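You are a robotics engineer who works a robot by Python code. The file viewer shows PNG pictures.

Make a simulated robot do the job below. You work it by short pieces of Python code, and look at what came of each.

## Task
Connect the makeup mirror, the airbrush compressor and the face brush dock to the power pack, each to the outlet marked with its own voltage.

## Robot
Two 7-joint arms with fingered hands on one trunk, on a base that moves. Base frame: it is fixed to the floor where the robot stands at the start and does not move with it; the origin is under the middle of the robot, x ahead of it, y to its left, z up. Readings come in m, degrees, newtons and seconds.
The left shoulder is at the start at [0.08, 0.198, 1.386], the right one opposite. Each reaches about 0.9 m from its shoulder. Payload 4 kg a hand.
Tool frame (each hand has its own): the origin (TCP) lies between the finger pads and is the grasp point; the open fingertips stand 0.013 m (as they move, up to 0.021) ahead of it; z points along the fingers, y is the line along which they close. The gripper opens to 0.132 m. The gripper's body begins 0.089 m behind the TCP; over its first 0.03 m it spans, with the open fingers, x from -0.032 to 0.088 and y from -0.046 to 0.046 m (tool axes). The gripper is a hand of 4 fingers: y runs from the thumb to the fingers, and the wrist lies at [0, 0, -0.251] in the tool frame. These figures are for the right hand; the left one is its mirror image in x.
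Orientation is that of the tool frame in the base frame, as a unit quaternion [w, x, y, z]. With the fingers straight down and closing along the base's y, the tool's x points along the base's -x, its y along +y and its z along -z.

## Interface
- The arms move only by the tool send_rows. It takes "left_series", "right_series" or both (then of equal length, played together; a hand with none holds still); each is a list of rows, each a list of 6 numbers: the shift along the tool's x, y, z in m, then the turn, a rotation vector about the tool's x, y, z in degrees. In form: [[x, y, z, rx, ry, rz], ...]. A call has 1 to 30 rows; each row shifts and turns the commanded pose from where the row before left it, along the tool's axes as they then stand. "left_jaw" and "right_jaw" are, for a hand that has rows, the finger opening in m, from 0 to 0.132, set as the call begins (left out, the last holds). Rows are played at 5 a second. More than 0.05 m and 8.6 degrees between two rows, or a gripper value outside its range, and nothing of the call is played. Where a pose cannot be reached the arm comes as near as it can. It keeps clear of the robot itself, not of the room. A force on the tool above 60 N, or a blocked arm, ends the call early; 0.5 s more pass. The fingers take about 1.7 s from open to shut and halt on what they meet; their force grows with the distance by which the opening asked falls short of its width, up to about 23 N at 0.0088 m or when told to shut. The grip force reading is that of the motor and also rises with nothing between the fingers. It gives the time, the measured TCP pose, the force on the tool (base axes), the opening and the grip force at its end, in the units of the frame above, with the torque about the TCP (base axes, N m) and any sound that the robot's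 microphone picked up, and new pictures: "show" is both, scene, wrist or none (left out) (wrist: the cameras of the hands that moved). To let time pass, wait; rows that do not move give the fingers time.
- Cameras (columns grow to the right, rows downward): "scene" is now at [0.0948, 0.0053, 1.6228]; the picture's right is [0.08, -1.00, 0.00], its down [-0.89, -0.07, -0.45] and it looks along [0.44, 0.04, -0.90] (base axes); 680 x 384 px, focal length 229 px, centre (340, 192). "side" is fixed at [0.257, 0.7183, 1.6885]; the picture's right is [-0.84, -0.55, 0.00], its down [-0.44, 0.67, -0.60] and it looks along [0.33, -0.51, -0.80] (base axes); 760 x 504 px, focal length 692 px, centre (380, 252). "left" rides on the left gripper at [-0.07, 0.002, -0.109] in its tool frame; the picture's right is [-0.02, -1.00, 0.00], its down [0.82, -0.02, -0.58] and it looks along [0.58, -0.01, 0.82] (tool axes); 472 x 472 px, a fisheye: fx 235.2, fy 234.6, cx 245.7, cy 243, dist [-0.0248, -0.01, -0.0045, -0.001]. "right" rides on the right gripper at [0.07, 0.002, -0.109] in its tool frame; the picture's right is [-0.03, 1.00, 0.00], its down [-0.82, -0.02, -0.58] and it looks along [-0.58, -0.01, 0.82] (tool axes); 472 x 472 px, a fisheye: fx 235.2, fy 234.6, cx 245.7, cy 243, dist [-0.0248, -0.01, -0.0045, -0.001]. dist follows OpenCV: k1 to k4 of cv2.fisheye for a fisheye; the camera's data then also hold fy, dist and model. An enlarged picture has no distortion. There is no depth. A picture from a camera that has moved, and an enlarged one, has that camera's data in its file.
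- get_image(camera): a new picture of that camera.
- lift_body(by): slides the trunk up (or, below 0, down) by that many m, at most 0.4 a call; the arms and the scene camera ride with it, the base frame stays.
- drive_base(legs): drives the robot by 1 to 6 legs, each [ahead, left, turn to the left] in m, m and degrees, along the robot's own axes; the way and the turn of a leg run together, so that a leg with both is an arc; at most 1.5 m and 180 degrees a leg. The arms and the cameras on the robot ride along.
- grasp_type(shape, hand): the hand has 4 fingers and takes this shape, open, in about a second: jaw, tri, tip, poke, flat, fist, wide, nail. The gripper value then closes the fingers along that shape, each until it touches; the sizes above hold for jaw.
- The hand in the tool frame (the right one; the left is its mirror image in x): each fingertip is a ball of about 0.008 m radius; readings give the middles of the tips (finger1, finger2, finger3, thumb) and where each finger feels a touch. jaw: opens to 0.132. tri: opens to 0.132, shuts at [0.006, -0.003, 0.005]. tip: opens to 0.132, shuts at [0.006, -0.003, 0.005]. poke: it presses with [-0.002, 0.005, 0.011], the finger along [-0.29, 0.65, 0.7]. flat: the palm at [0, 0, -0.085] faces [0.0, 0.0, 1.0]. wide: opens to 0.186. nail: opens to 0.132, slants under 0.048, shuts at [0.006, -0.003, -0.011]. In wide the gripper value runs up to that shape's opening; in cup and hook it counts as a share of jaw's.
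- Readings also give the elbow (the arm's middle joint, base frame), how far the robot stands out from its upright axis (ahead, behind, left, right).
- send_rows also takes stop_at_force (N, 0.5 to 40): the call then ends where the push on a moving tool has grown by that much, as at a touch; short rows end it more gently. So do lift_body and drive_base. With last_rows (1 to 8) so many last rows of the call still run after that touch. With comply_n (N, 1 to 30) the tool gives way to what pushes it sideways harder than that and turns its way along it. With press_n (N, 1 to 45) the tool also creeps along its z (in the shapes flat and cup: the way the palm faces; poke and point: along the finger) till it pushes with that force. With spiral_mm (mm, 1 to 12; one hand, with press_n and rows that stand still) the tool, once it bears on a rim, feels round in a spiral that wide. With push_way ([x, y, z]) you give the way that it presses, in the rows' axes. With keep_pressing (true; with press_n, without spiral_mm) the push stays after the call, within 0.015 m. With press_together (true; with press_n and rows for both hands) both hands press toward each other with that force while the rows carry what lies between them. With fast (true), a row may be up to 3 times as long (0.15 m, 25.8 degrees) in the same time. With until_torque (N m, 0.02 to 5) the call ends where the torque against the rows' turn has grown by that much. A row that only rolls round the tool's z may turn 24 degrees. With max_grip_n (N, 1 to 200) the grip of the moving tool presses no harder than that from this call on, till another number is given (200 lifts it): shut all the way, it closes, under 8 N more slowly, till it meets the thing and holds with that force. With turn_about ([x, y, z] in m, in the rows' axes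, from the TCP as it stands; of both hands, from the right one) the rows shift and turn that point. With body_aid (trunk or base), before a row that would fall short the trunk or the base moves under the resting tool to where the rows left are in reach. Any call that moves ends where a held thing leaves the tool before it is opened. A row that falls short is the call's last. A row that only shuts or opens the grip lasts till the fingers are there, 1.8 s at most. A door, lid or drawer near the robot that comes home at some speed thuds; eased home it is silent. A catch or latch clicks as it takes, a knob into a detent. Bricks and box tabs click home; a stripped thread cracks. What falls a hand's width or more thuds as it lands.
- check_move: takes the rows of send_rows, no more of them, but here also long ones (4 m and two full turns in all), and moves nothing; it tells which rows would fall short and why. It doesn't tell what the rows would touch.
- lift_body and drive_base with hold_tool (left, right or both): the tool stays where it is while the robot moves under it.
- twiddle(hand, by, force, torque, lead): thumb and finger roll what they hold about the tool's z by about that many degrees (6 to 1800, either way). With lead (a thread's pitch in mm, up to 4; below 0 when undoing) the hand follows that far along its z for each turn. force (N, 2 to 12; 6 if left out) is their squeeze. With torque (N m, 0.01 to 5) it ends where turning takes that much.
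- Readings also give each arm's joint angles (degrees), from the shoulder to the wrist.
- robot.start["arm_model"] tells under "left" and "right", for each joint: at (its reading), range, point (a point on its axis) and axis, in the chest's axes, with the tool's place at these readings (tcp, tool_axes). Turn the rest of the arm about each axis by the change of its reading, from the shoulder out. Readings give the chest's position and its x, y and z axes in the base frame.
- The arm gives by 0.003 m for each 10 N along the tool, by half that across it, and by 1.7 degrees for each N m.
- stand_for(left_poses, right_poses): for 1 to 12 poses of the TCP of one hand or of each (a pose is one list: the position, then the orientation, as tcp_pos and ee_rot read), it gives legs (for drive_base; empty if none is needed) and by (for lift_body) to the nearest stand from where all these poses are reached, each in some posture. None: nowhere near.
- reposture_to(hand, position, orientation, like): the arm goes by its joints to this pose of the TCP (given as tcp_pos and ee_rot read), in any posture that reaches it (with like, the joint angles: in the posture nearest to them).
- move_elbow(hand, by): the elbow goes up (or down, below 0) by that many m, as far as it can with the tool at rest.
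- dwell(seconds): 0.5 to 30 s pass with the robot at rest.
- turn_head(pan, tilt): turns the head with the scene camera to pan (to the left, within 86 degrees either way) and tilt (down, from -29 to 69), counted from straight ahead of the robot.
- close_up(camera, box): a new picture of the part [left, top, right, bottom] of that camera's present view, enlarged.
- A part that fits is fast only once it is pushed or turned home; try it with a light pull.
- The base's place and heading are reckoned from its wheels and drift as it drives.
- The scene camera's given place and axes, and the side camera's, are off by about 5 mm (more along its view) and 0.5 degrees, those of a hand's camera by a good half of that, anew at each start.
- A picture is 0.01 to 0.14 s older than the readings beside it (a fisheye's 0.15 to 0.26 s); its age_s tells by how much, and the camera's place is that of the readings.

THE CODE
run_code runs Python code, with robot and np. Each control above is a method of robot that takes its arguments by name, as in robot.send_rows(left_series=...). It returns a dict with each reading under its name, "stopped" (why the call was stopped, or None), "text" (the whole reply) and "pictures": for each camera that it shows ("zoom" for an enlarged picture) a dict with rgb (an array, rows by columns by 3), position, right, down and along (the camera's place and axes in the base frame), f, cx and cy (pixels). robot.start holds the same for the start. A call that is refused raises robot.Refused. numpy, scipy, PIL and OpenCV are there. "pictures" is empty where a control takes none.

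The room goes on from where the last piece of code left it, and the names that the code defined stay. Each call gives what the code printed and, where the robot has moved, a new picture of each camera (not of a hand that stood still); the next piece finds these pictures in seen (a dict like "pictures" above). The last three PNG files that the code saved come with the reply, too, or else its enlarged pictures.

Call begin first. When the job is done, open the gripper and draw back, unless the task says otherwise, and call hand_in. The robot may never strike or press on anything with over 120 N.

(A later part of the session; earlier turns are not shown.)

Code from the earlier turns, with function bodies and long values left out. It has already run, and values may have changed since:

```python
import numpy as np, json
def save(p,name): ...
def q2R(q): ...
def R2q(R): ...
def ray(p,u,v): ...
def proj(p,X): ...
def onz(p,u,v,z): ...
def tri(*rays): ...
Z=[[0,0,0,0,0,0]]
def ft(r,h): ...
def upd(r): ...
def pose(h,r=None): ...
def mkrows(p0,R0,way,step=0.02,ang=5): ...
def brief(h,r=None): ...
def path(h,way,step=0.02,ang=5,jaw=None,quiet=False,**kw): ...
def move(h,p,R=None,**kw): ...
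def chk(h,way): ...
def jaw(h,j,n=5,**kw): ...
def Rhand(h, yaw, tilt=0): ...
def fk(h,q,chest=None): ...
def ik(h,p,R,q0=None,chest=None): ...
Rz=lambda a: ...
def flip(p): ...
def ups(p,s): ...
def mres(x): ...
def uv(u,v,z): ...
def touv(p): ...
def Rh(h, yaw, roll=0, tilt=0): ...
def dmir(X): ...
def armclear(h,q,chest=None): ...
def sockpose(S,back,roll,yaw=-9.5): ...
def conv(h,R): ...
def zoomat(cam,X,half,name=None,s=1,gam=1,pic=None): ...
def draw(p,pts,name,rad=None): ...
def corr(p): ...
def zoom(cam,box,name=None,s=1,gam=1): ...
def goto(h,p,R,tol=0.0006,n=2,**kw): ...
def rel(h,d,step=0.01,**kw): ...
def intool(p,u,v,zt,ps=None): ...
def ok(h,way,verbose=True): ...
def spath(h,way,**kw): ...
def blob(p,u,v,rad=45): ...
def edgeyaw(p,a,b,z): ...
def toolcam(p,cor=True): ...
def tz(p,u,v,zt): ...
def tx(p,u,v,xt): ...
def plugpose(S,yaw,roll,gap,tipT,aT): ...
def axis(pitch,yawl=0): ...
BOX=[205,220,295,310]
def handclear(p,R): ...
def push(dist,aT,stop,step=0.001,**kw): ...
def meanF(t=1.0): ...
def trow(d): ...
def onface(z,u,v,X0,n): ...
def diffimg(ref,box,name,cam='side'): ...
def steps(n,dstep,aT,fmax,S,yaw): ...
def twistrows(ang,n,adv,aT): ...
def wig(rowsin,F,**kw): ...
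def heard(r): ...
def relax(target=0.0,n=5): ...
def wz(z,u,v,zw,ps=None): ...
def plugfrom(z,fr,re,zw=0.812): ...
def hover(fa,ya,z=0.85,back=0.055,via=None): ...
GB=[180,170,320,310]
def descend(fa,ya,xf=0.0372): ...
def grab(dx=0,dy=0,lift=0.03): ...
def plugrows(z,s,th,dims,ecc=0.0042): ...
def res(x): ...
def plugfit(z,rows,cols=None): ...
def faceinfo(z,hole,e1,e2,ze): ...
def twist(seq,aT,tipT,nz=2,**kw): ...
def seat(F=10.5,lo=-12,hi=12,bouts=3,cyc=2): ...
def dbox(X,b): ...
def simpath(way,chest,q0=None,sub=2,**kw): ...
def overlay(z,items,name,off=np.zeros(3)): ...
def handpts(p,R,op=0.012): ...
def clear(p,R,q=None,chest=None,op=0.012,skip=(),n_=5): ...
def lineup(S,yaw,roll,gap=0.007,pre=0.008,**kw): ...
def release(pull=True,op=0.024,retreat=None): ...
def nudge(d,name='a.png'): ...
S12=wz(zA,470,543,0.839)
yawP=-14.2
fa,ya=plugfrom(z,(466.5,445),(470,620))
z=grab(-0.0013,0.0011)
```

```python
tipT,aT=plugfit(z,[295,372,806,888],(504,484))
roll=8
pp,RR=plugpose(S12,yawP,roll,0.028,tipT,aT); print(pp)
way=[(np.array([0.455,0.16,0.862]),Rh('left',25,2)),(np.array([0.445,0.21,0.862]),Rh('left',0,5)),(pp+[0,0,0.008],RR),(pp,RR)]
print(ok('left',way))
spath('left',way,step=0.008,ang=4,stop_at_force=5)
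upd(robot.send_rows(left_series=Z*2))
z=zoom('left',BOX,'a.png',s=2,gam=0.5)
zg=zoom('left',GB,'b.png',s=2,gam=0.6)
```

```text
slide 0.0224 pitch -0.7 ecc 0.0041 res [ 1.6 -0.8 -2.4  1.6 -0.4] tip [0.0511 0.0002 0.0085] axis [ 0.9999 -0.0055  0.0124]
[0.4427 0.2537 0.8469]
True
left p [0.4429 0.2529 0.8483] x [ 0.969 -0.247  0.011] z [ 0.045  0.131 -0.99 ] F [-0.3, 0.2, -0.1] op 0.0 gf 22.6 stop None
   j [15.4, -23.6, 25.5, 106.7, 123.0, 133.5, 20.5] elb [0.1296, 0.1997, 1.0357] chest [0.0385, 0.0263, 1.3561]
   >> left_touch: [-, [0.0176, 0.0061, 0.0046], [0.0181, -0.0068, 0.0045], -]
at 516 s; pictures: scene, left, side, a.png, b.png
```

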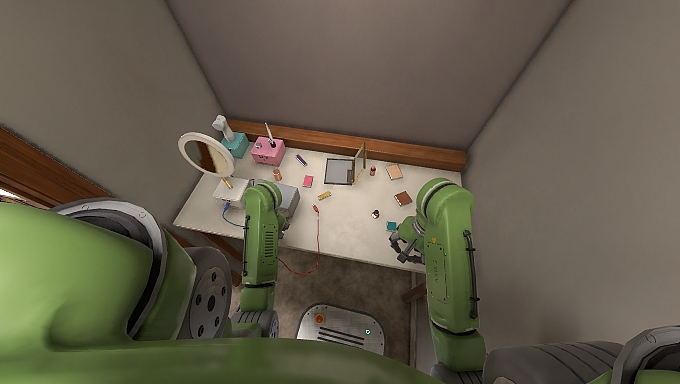

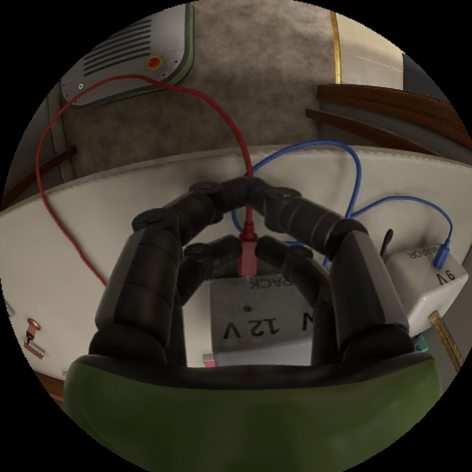

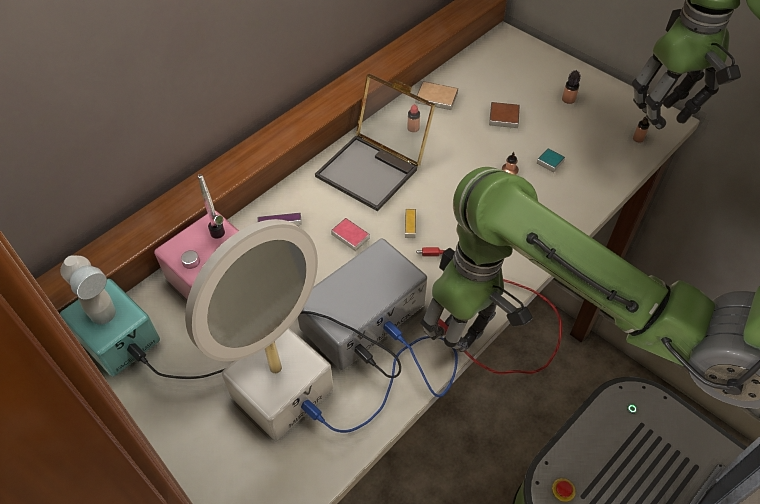

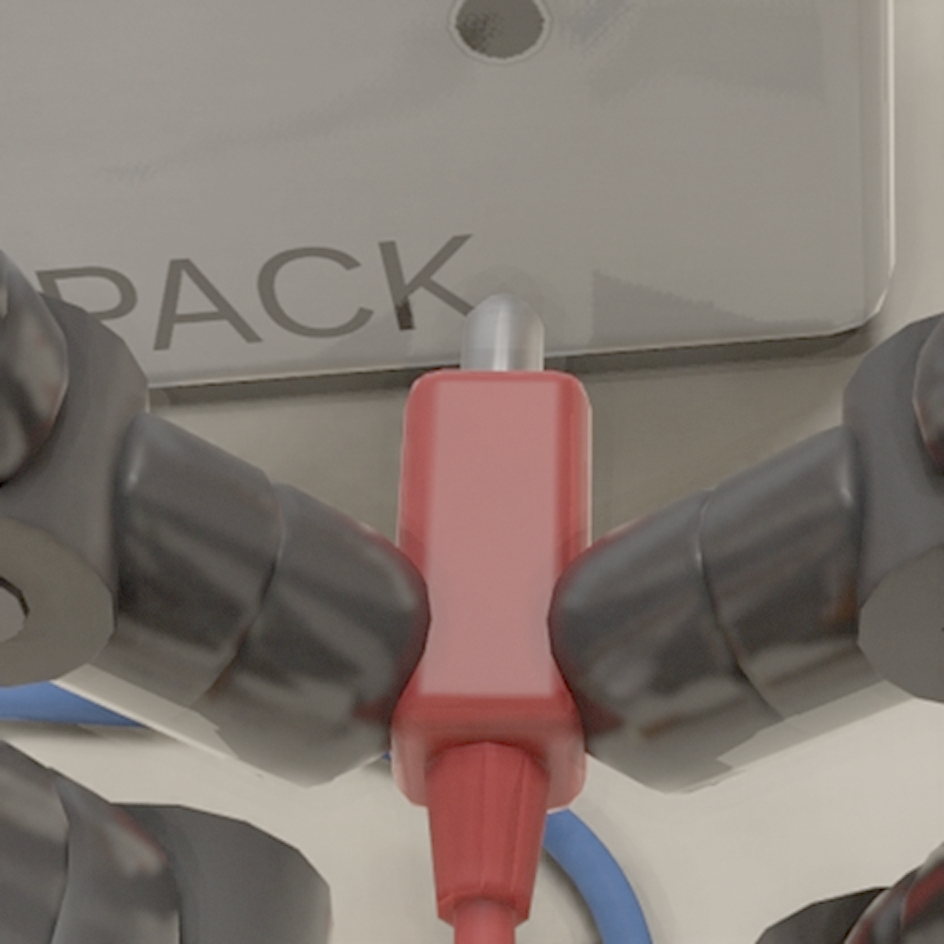

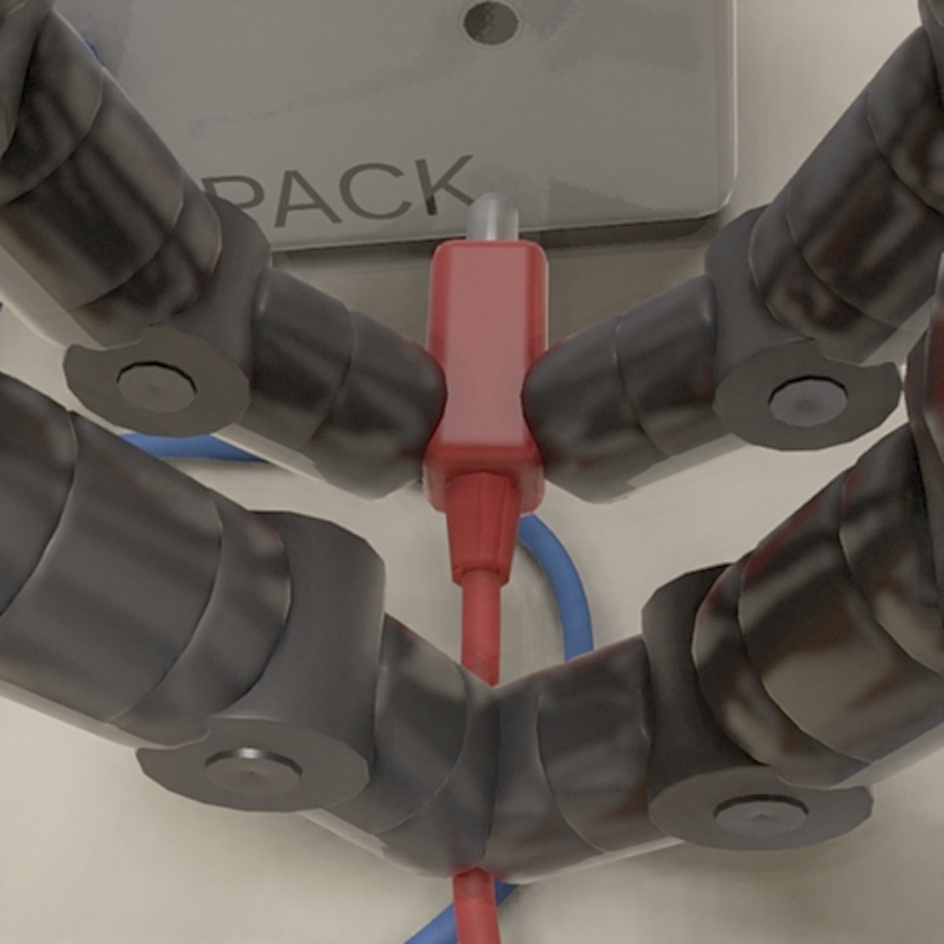

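```python
y2=faceinfo(z,(499,24),(160,387),(830,333),0.801)
S12=wz(z,499,24,0.839); print(S12)
yawP=(y2-14.2)/2 if abs(y2+14.2)<2 else -14.2
z=lineup(S12,yawP,roll,gap=0.009,stop_at_force=4)
```

```text
yaw -14.2 hole on that plane [0.5263 0.2343 0.8384] hole at z .838 [0.5268 0.2343 0.838 ]
[0.5255 0.2344 0.839 ]
left p [0.4663 0.2489 0.8476] x [ 0.966 -0.257  0.014] z [ 0.049  0.132 -0.99 ] F [0.2, -0.3, -0.1] op 0.0 gf 23.7 stop None
   j [14.3, -19.5, 25.1, 103.1, 123.3, 133.0, 21.4] elb [0.1532, 0.2033, 1.0328] chest [0.0387, 0.0263, 1.3561]
   >> left_touch: [-, [0.0181, 0.0061, 0.0043], [0.0179, -0.0053, 0.0055], -]
expected [506.9078 221.7335]
at 518 s; pictures: scene, left, side, a.png
```

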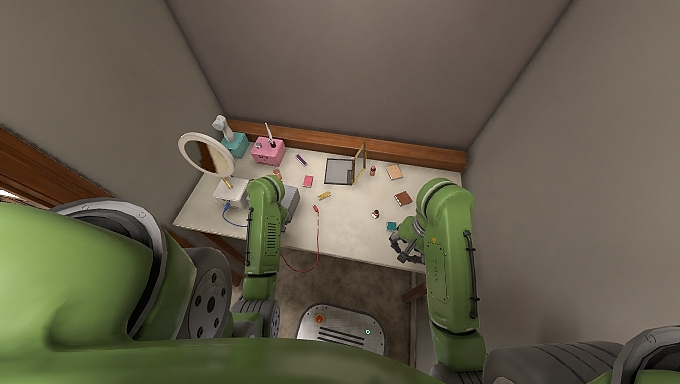

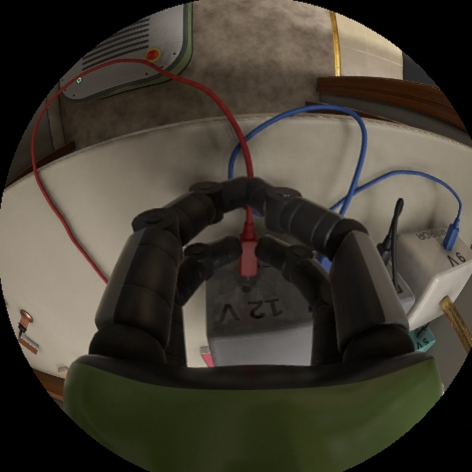

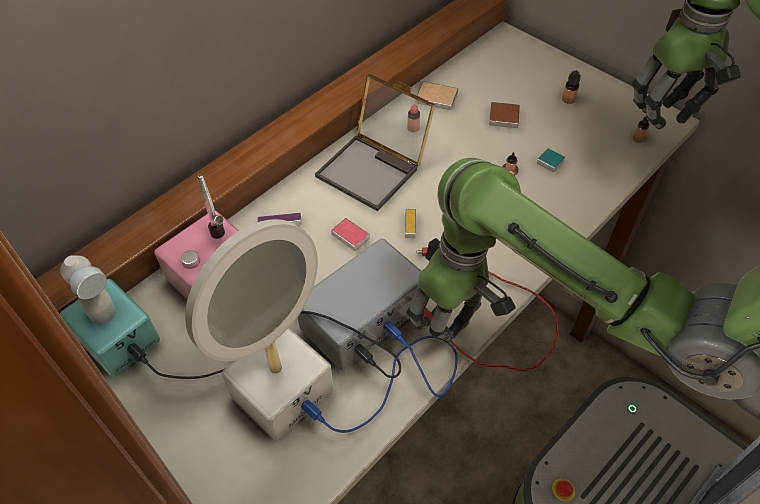

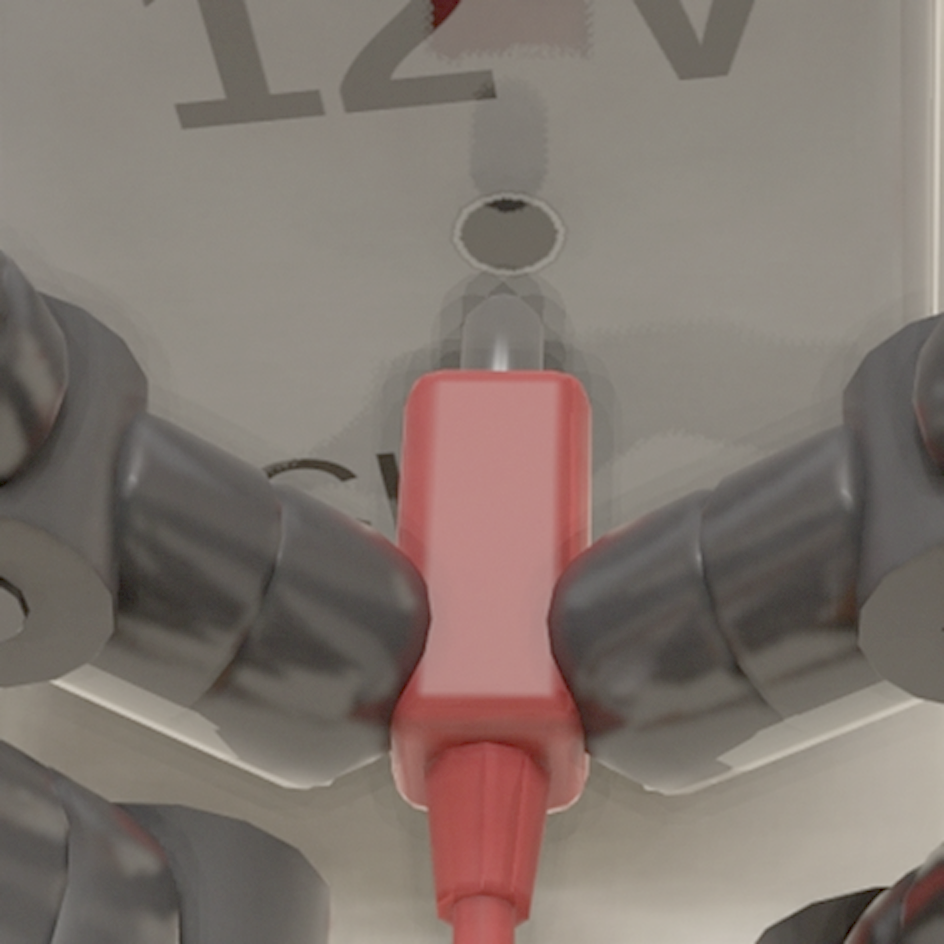

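```python
z=nudge([0,0.0002,-0.0019]); brief('left')
```

```text
left p [0.4672 0.2487 0.8478] x [ 0.966 -0.257  0.014] z [ 0.049  0.132 -0.99 ] F [0.5, -0.1, -0.2] op 0.0 gf 22.8 stop None
   j [14.2, -19.5, 25.3, 103.1, 123.0, 133.4, 21.3] elb [0.1532, 0.2033, 1.0328] chest [0.0386, 0.0263, 1.3561]
   >> left_touch: [-, [0.0186, 0.0054, 0.0044], [0.0178, -0.0055, 0.005], -]
at 520 s; pictures: scene, side, a.png
```

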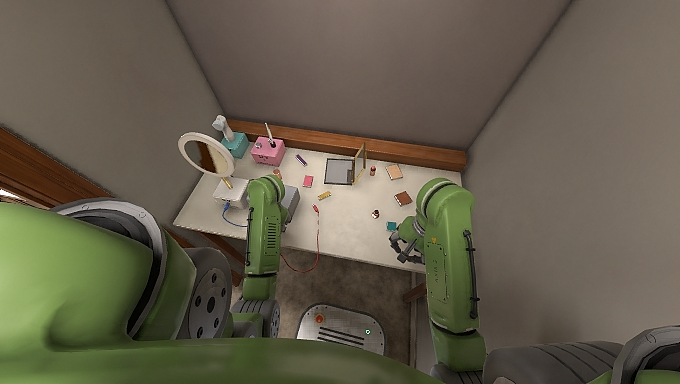

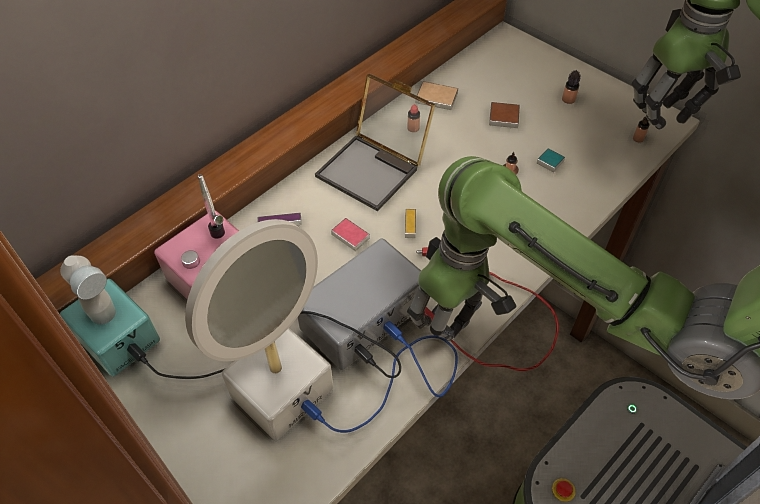

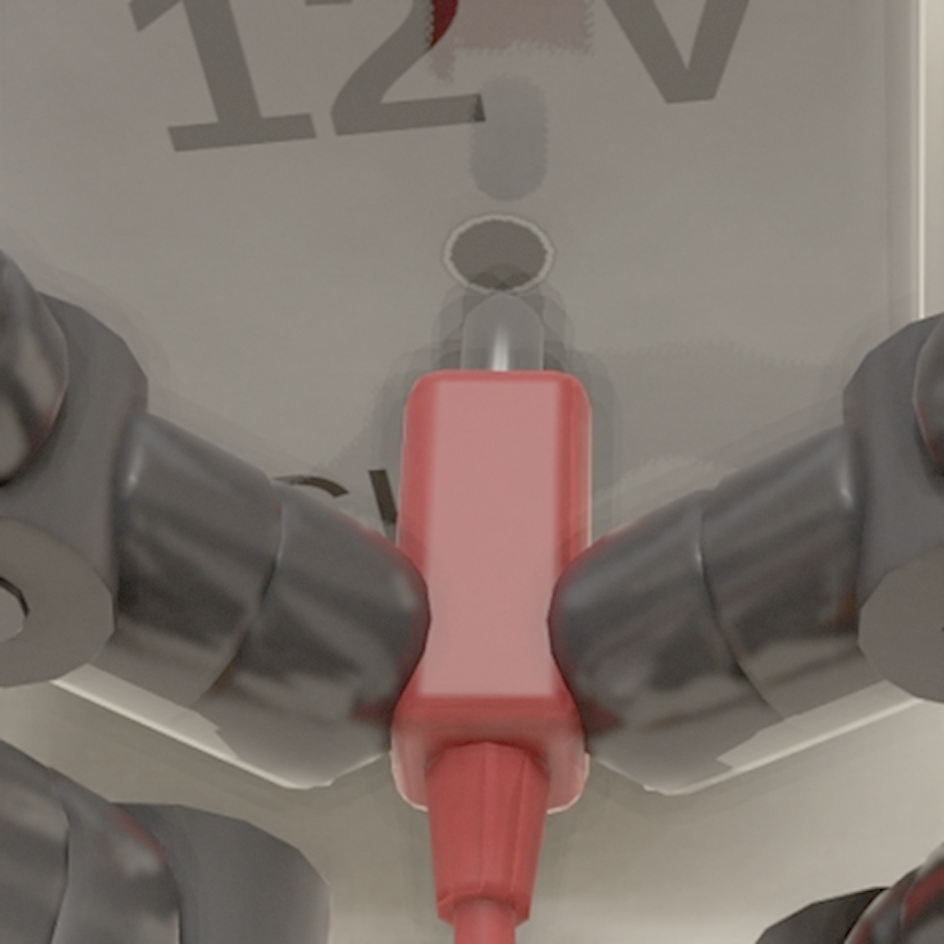

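```python
refside=zoom('side',[270,210,470,400],None)
z=nudge([0,-0.0004,0.0005]); brief('left')
```

```text
left p [0.4672 0.2487 0.8478] x [ 0.966 -0.257  0.014] z [ 0.049  0.132 -0.99 ] F [0.4, -0.2, 0.4] op 0.0 gf 23.3 stop None
   j [14.2, -19.5, 25.3, 103.1, 123.0, 133.4, 21.3] elb [0.1532, 0.2033, 1.0328] chest [0.0386, 0.0263, 1.3561]
   >> left_touch: [-, [0.0174, 0.0055, 0.0048], [0.0186, -0.0062, 0.0043], -]
at 521 s; pictures: scene, side, a.png
```

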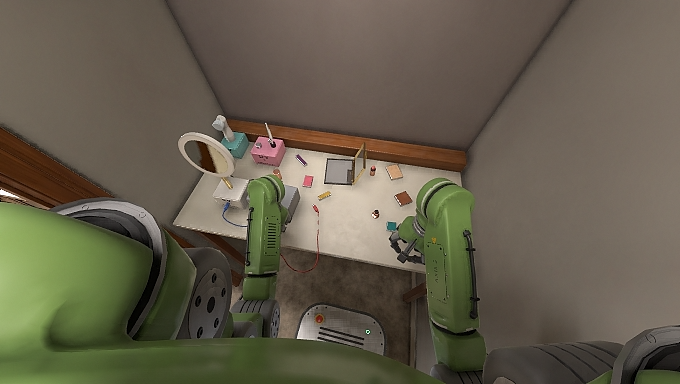

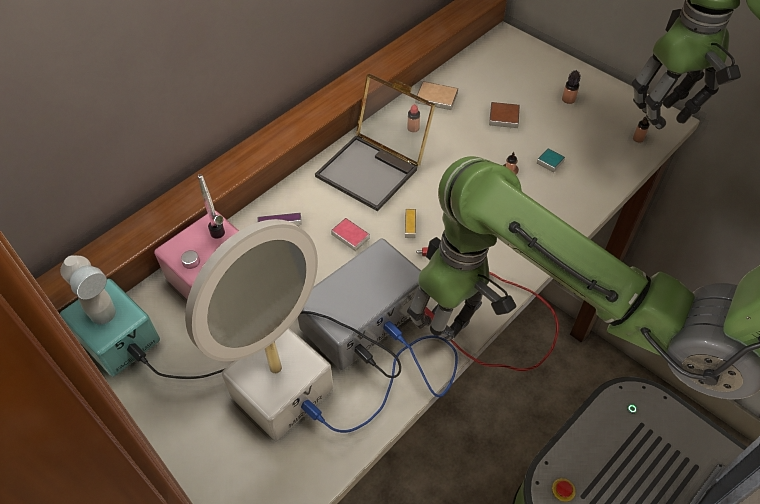

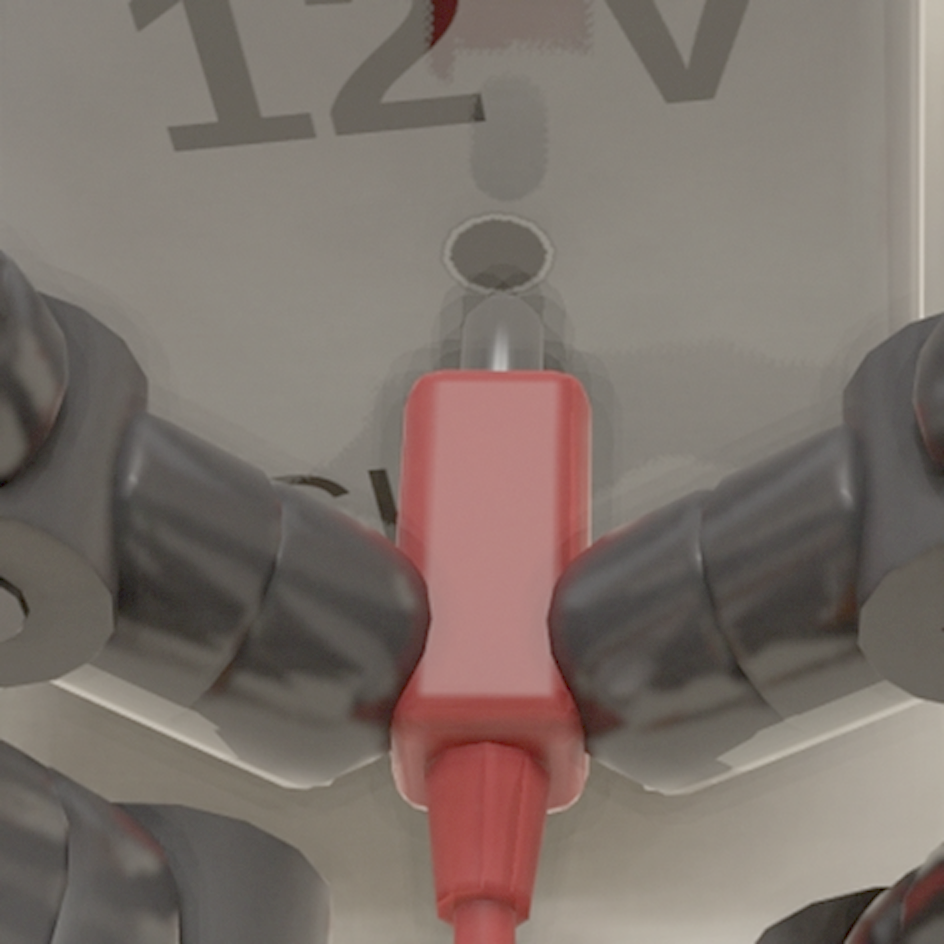

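```python
r=push(0.012,aT,3.5); print(heard(r)); meanF()
z=zoom('left',BOX,'a.png',s=2,gam=0.5)
```

```text
moved [ 0.0083 -0.      0.0001] F tool [-0.2968  0.1462  0.4801]
left p [0.4752 0.2466 0.8478] x [ 0.966 -0.257  0.014] z [ 0.049  0.132 -0.99 ] F [-0.3, 0.0, -0.5] op 0.0 gf 23.2 stop stopped in row 12 (left hand): the force on the tool changed by as much as was asked; the commanded pose now lies on the row's line, as far along as the tool got
   j [13.8, -17.9, 25.2, 101.6, 122.9, 133.5, 21.7] elb [0.1635, 0.2009, 1.0321] chest [0.0388, 0.0263, 1.3561]
   >> left_touch: [-, [0.0179, 0.0067, 0.0044], [0.0174, -0.0062, 0.0052], -]
[]
mean F tool [ 0.0713 -0.0062  0.3958]
at 525 s; pictures: scene, left, side, a.png
```

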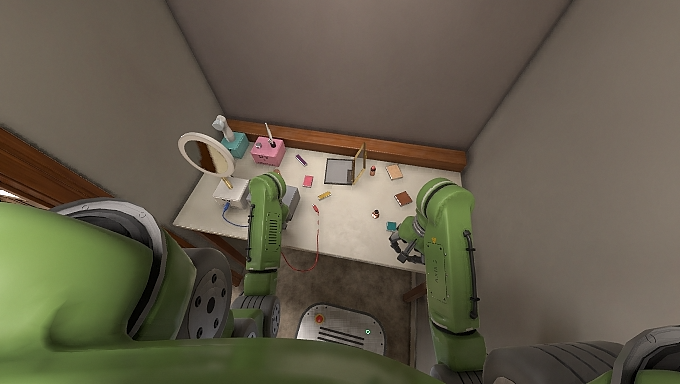

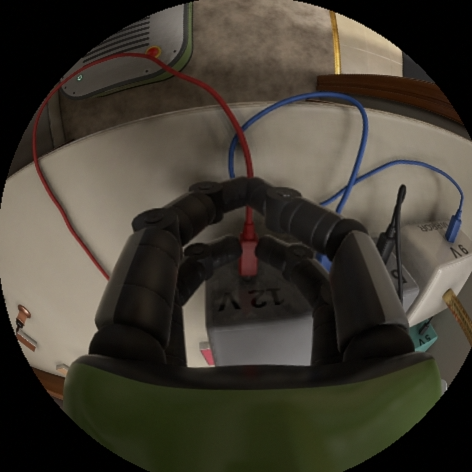

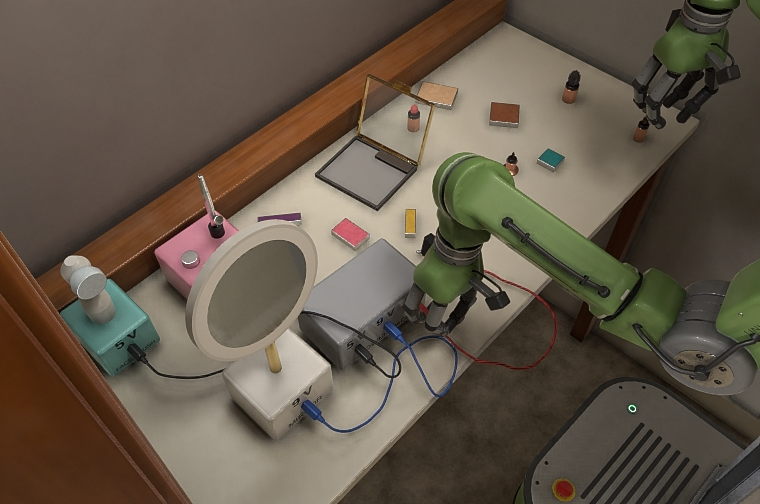

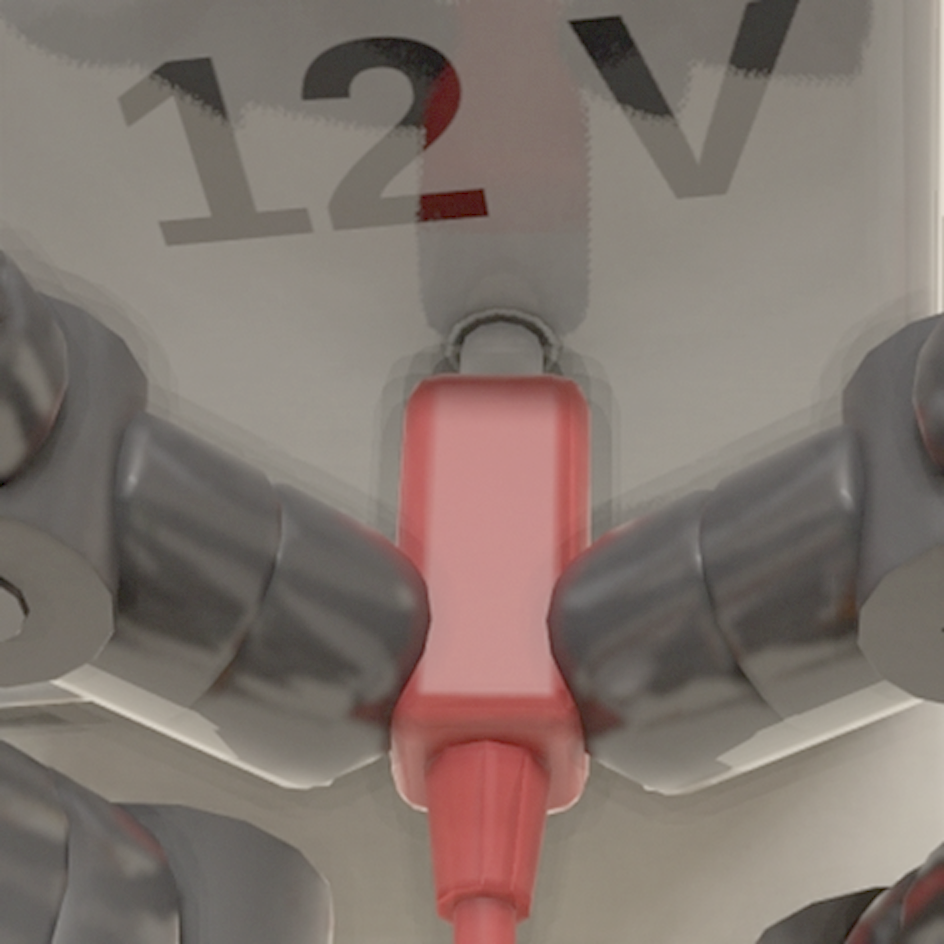

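```python
r=seat(F=6,lo=-6,hi=12,bouts=2,cyc=3)
z=zoom('left',BOX,'a.png',s=2,gam=0.5); diffimg(refside,[270,210,470,400],'b.png')
```

```text
tip [0.5292 0.2332 0.8406] F [-4.7  0.4 -0.4] None []
tip [0.5336 0.2312 0.84  ] F [-4.3 -0.4 -1.1] None ['heard: snap']
at 534 s; pictures: scene, left, side, a.png, b.png
```

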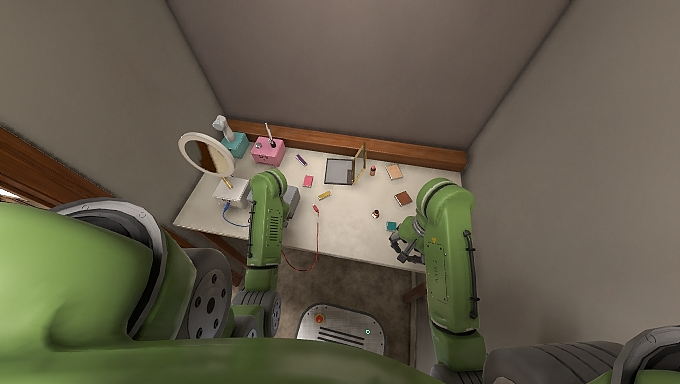

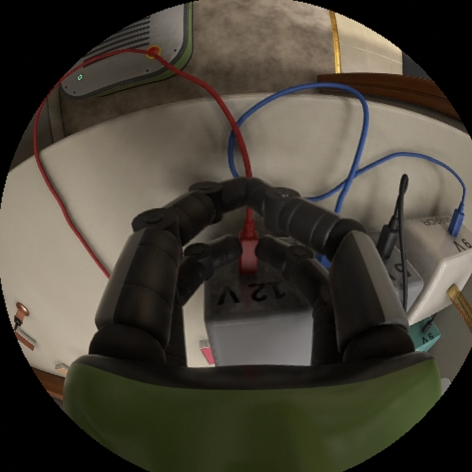

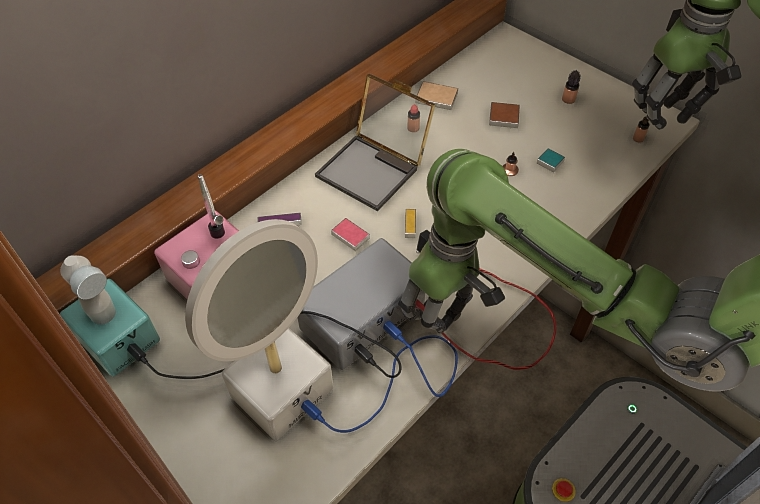

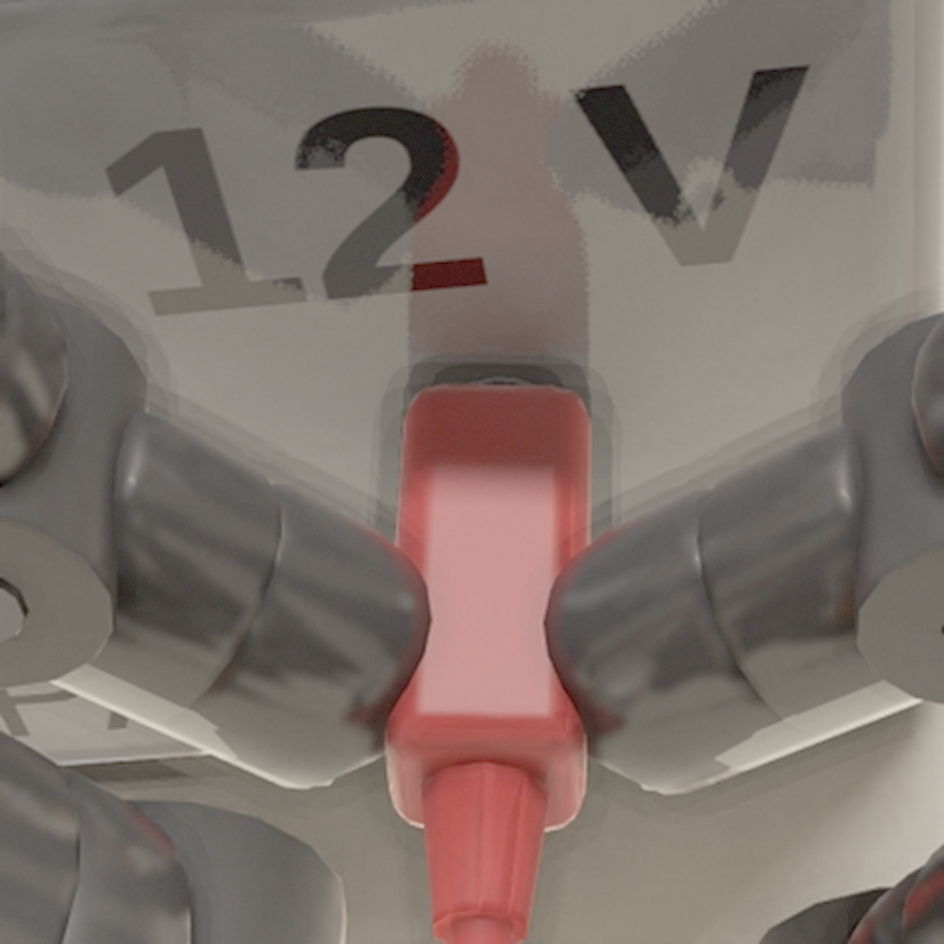

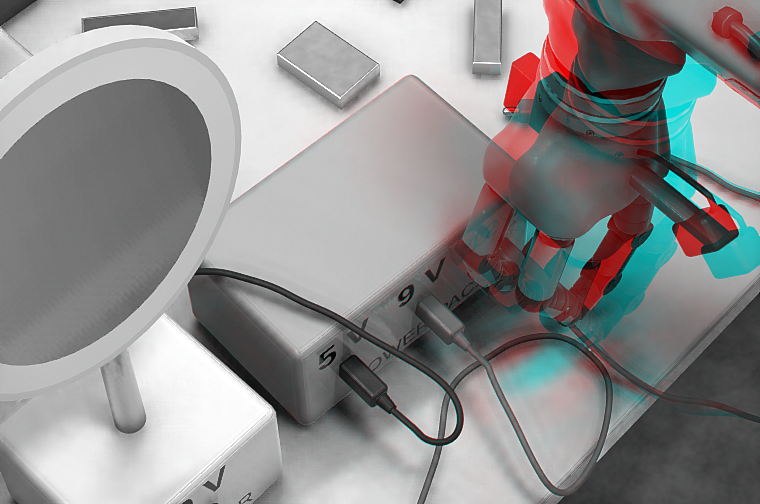

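```python
r=seat(F=6,lo=-6,hi=12,bouts=1,cyc=2)
z=zoom('left',BOX,'a.png',s=2,gam=0.5); diffimg(refside,[270,210,470,400],'b.png')
```

```text
tip [0.5338 0.2312 0.8413] F [-5.8  0.3 -2.5] None []
at 537 s; pictures: scene, side, a.png, b.png
```

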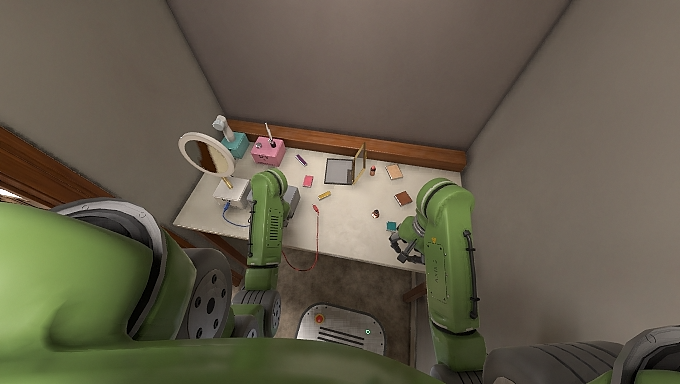

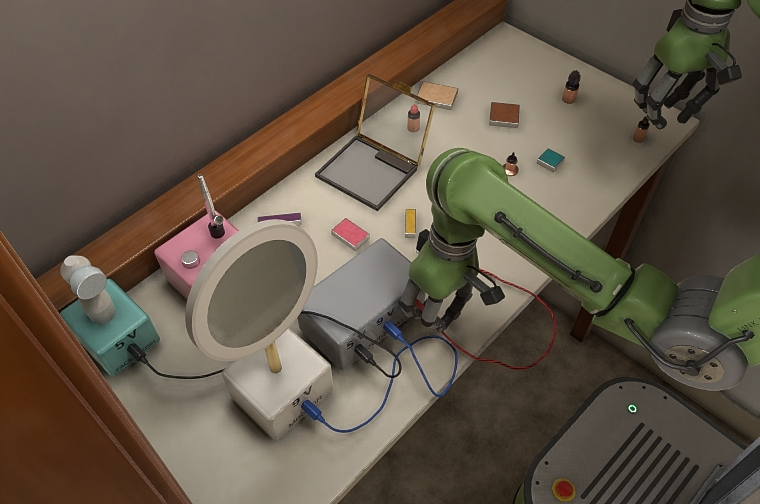

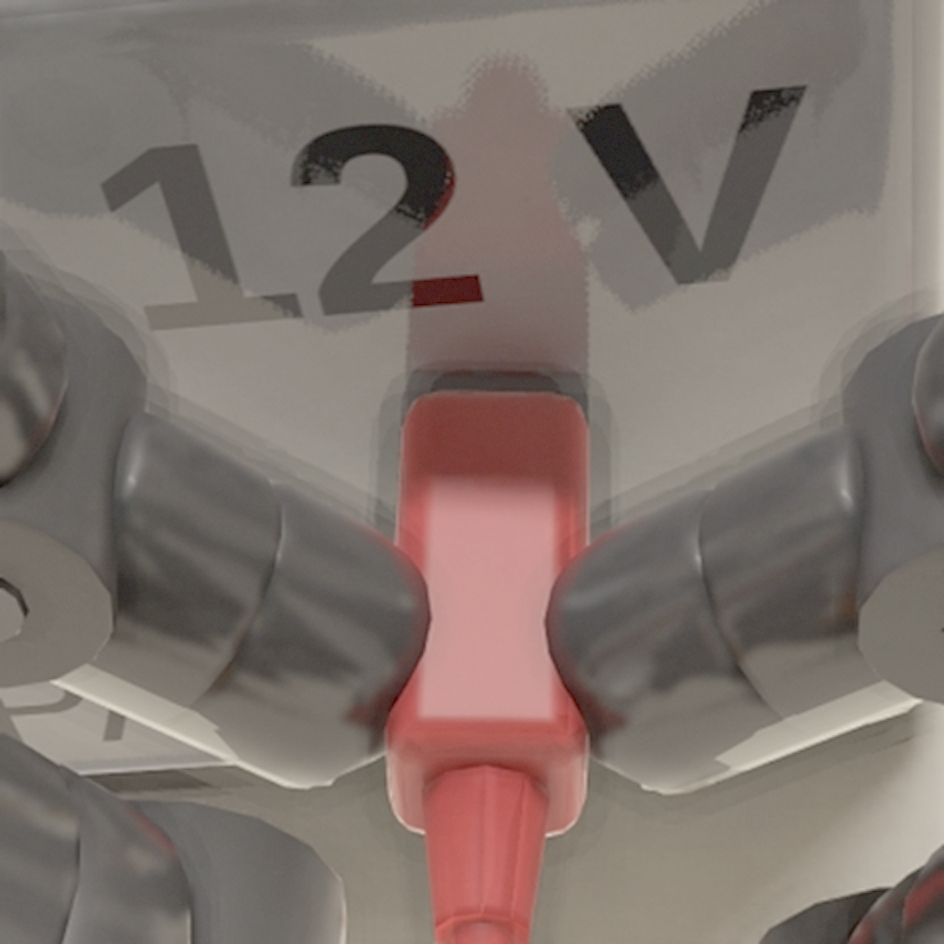

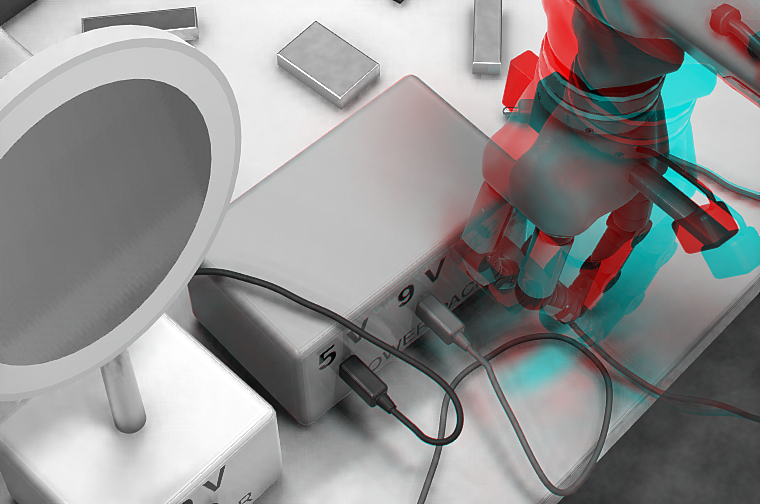

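```python
release()
z=zoom('left',GB,'a.png',s=2,gam=0.6)
zs=zoom('scene',[250,160,400,280],'b.png',s=1)
```

```text
F [-6.2  0.5 -2.4] []
F [-2.5  0.2 -0.3] []
F [-0.5  0.5  0.5] []
pull [-0.2  0.2  0.1] []
pull [ 2.8  1.1 -0.4] []
[]
left p [0.462  0.2408 0.901 ] x [ 0.967 -0.255  0.013] z [ 0.047  0.129 -0.991] F [0.5, 0.6, -0.6] op 0.0242 gf 0.1 stop None
   j [13.1, -24.7, 38.3, 102.7, 110.6, 149.3, 9.4] elb [0.1621, 0.2021, 1.0461] chest [0.0384, 0.0272, 1.3545]
at 548 s; pictures: scene, left, side, c.png, a.png, b.png
```

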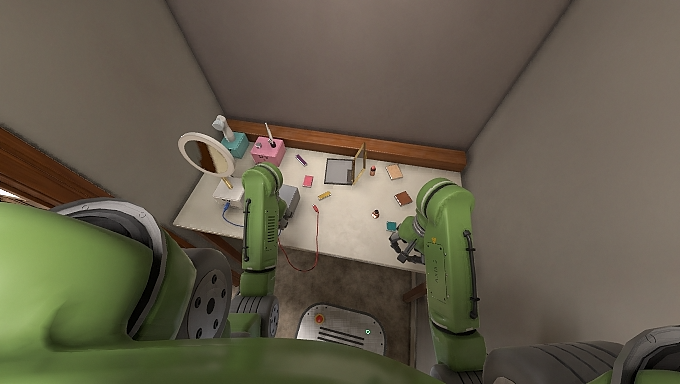

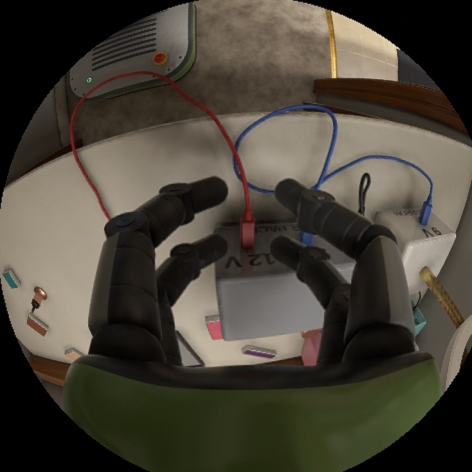

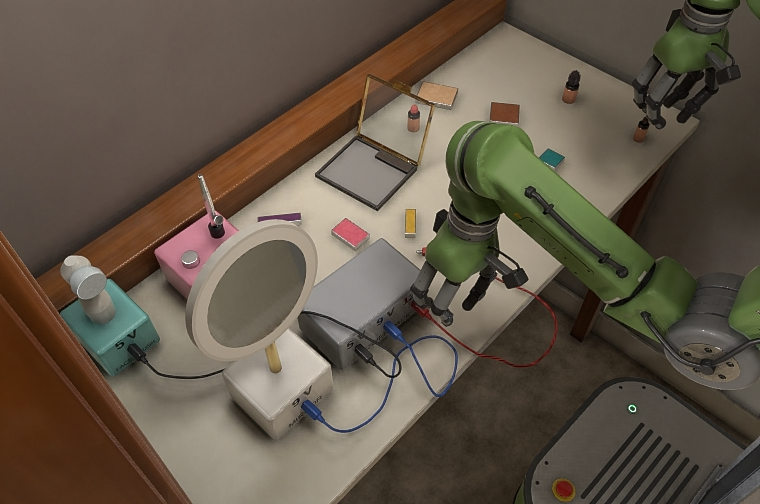

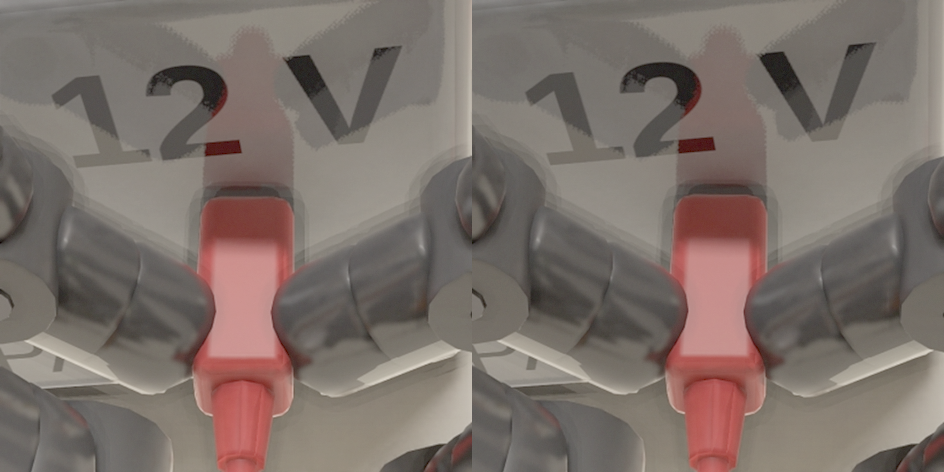

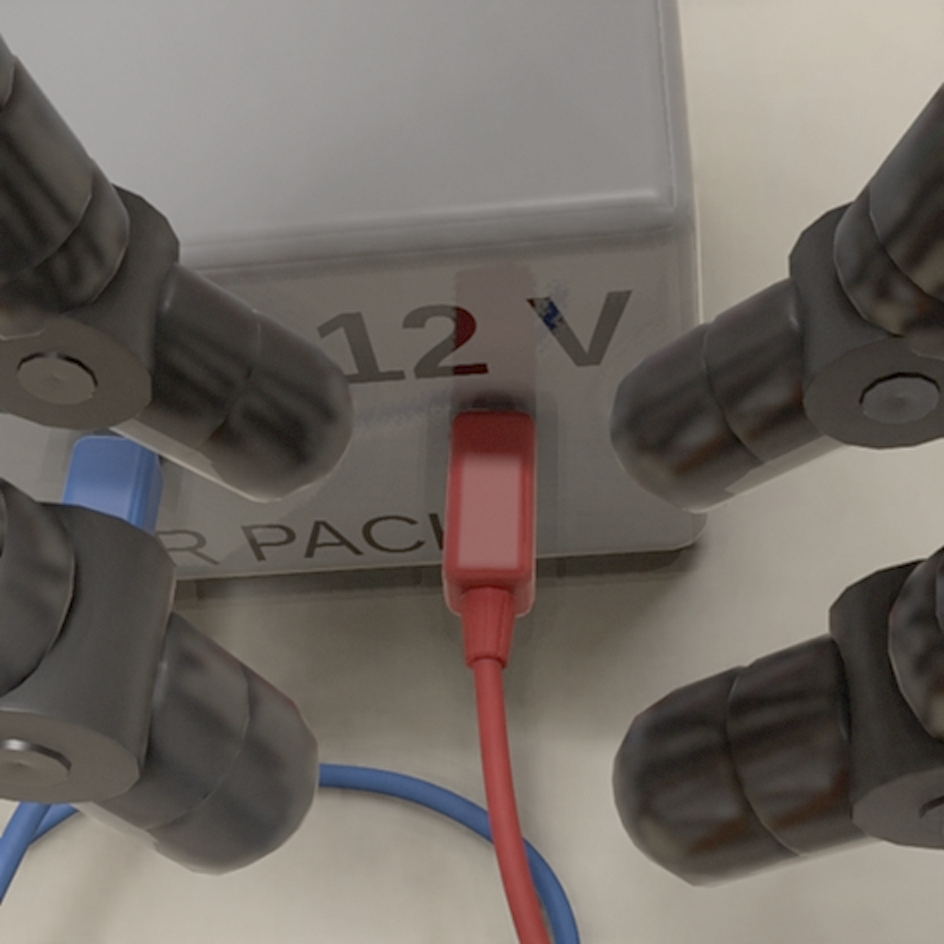

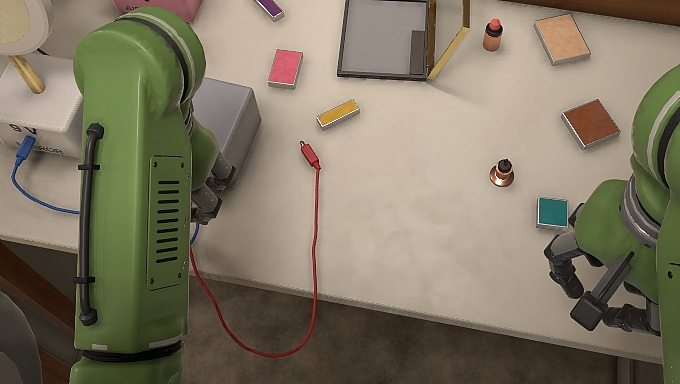

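```python
a=onz(zs,304,146,0.807); b=onz(zs,316,163,0.807); print(a,b,np.degrees(np.arctan2(a[1]-b[1],a[0]-b[0])))
fa=a+np.array([-0.002,0,0]); fa[2]=0.812; ya=30.
z=hover(fa,ya,back=0.04,via=[(np.array([0.465,0.23,0.92]),Rh('left',-10,4)),(np.array([0.49,0.14,0.92]),Rh('left',15))])
```

```text
[0.5705 0.1237 0.807 ] [0.5471 0.1078 0.807 ] 34.31463549120873
left p [0.5351 0.1053 0.8497] x [0.869 0.495 0.002] z [-0.002  0.006 -1.   ] F [-0.7, 0.3, 0.4] op 0.0319 gf 0.0 stop None
   j [-2.9, -0.9, 20.2, 86.2, 130.1, 133.8, 84.7] elb [0.2441, 0.1812, 1.0551] chest [0.0392, 0.0261, 1.3695]
at 552 s; pictures: scene, left, side, a.png
```

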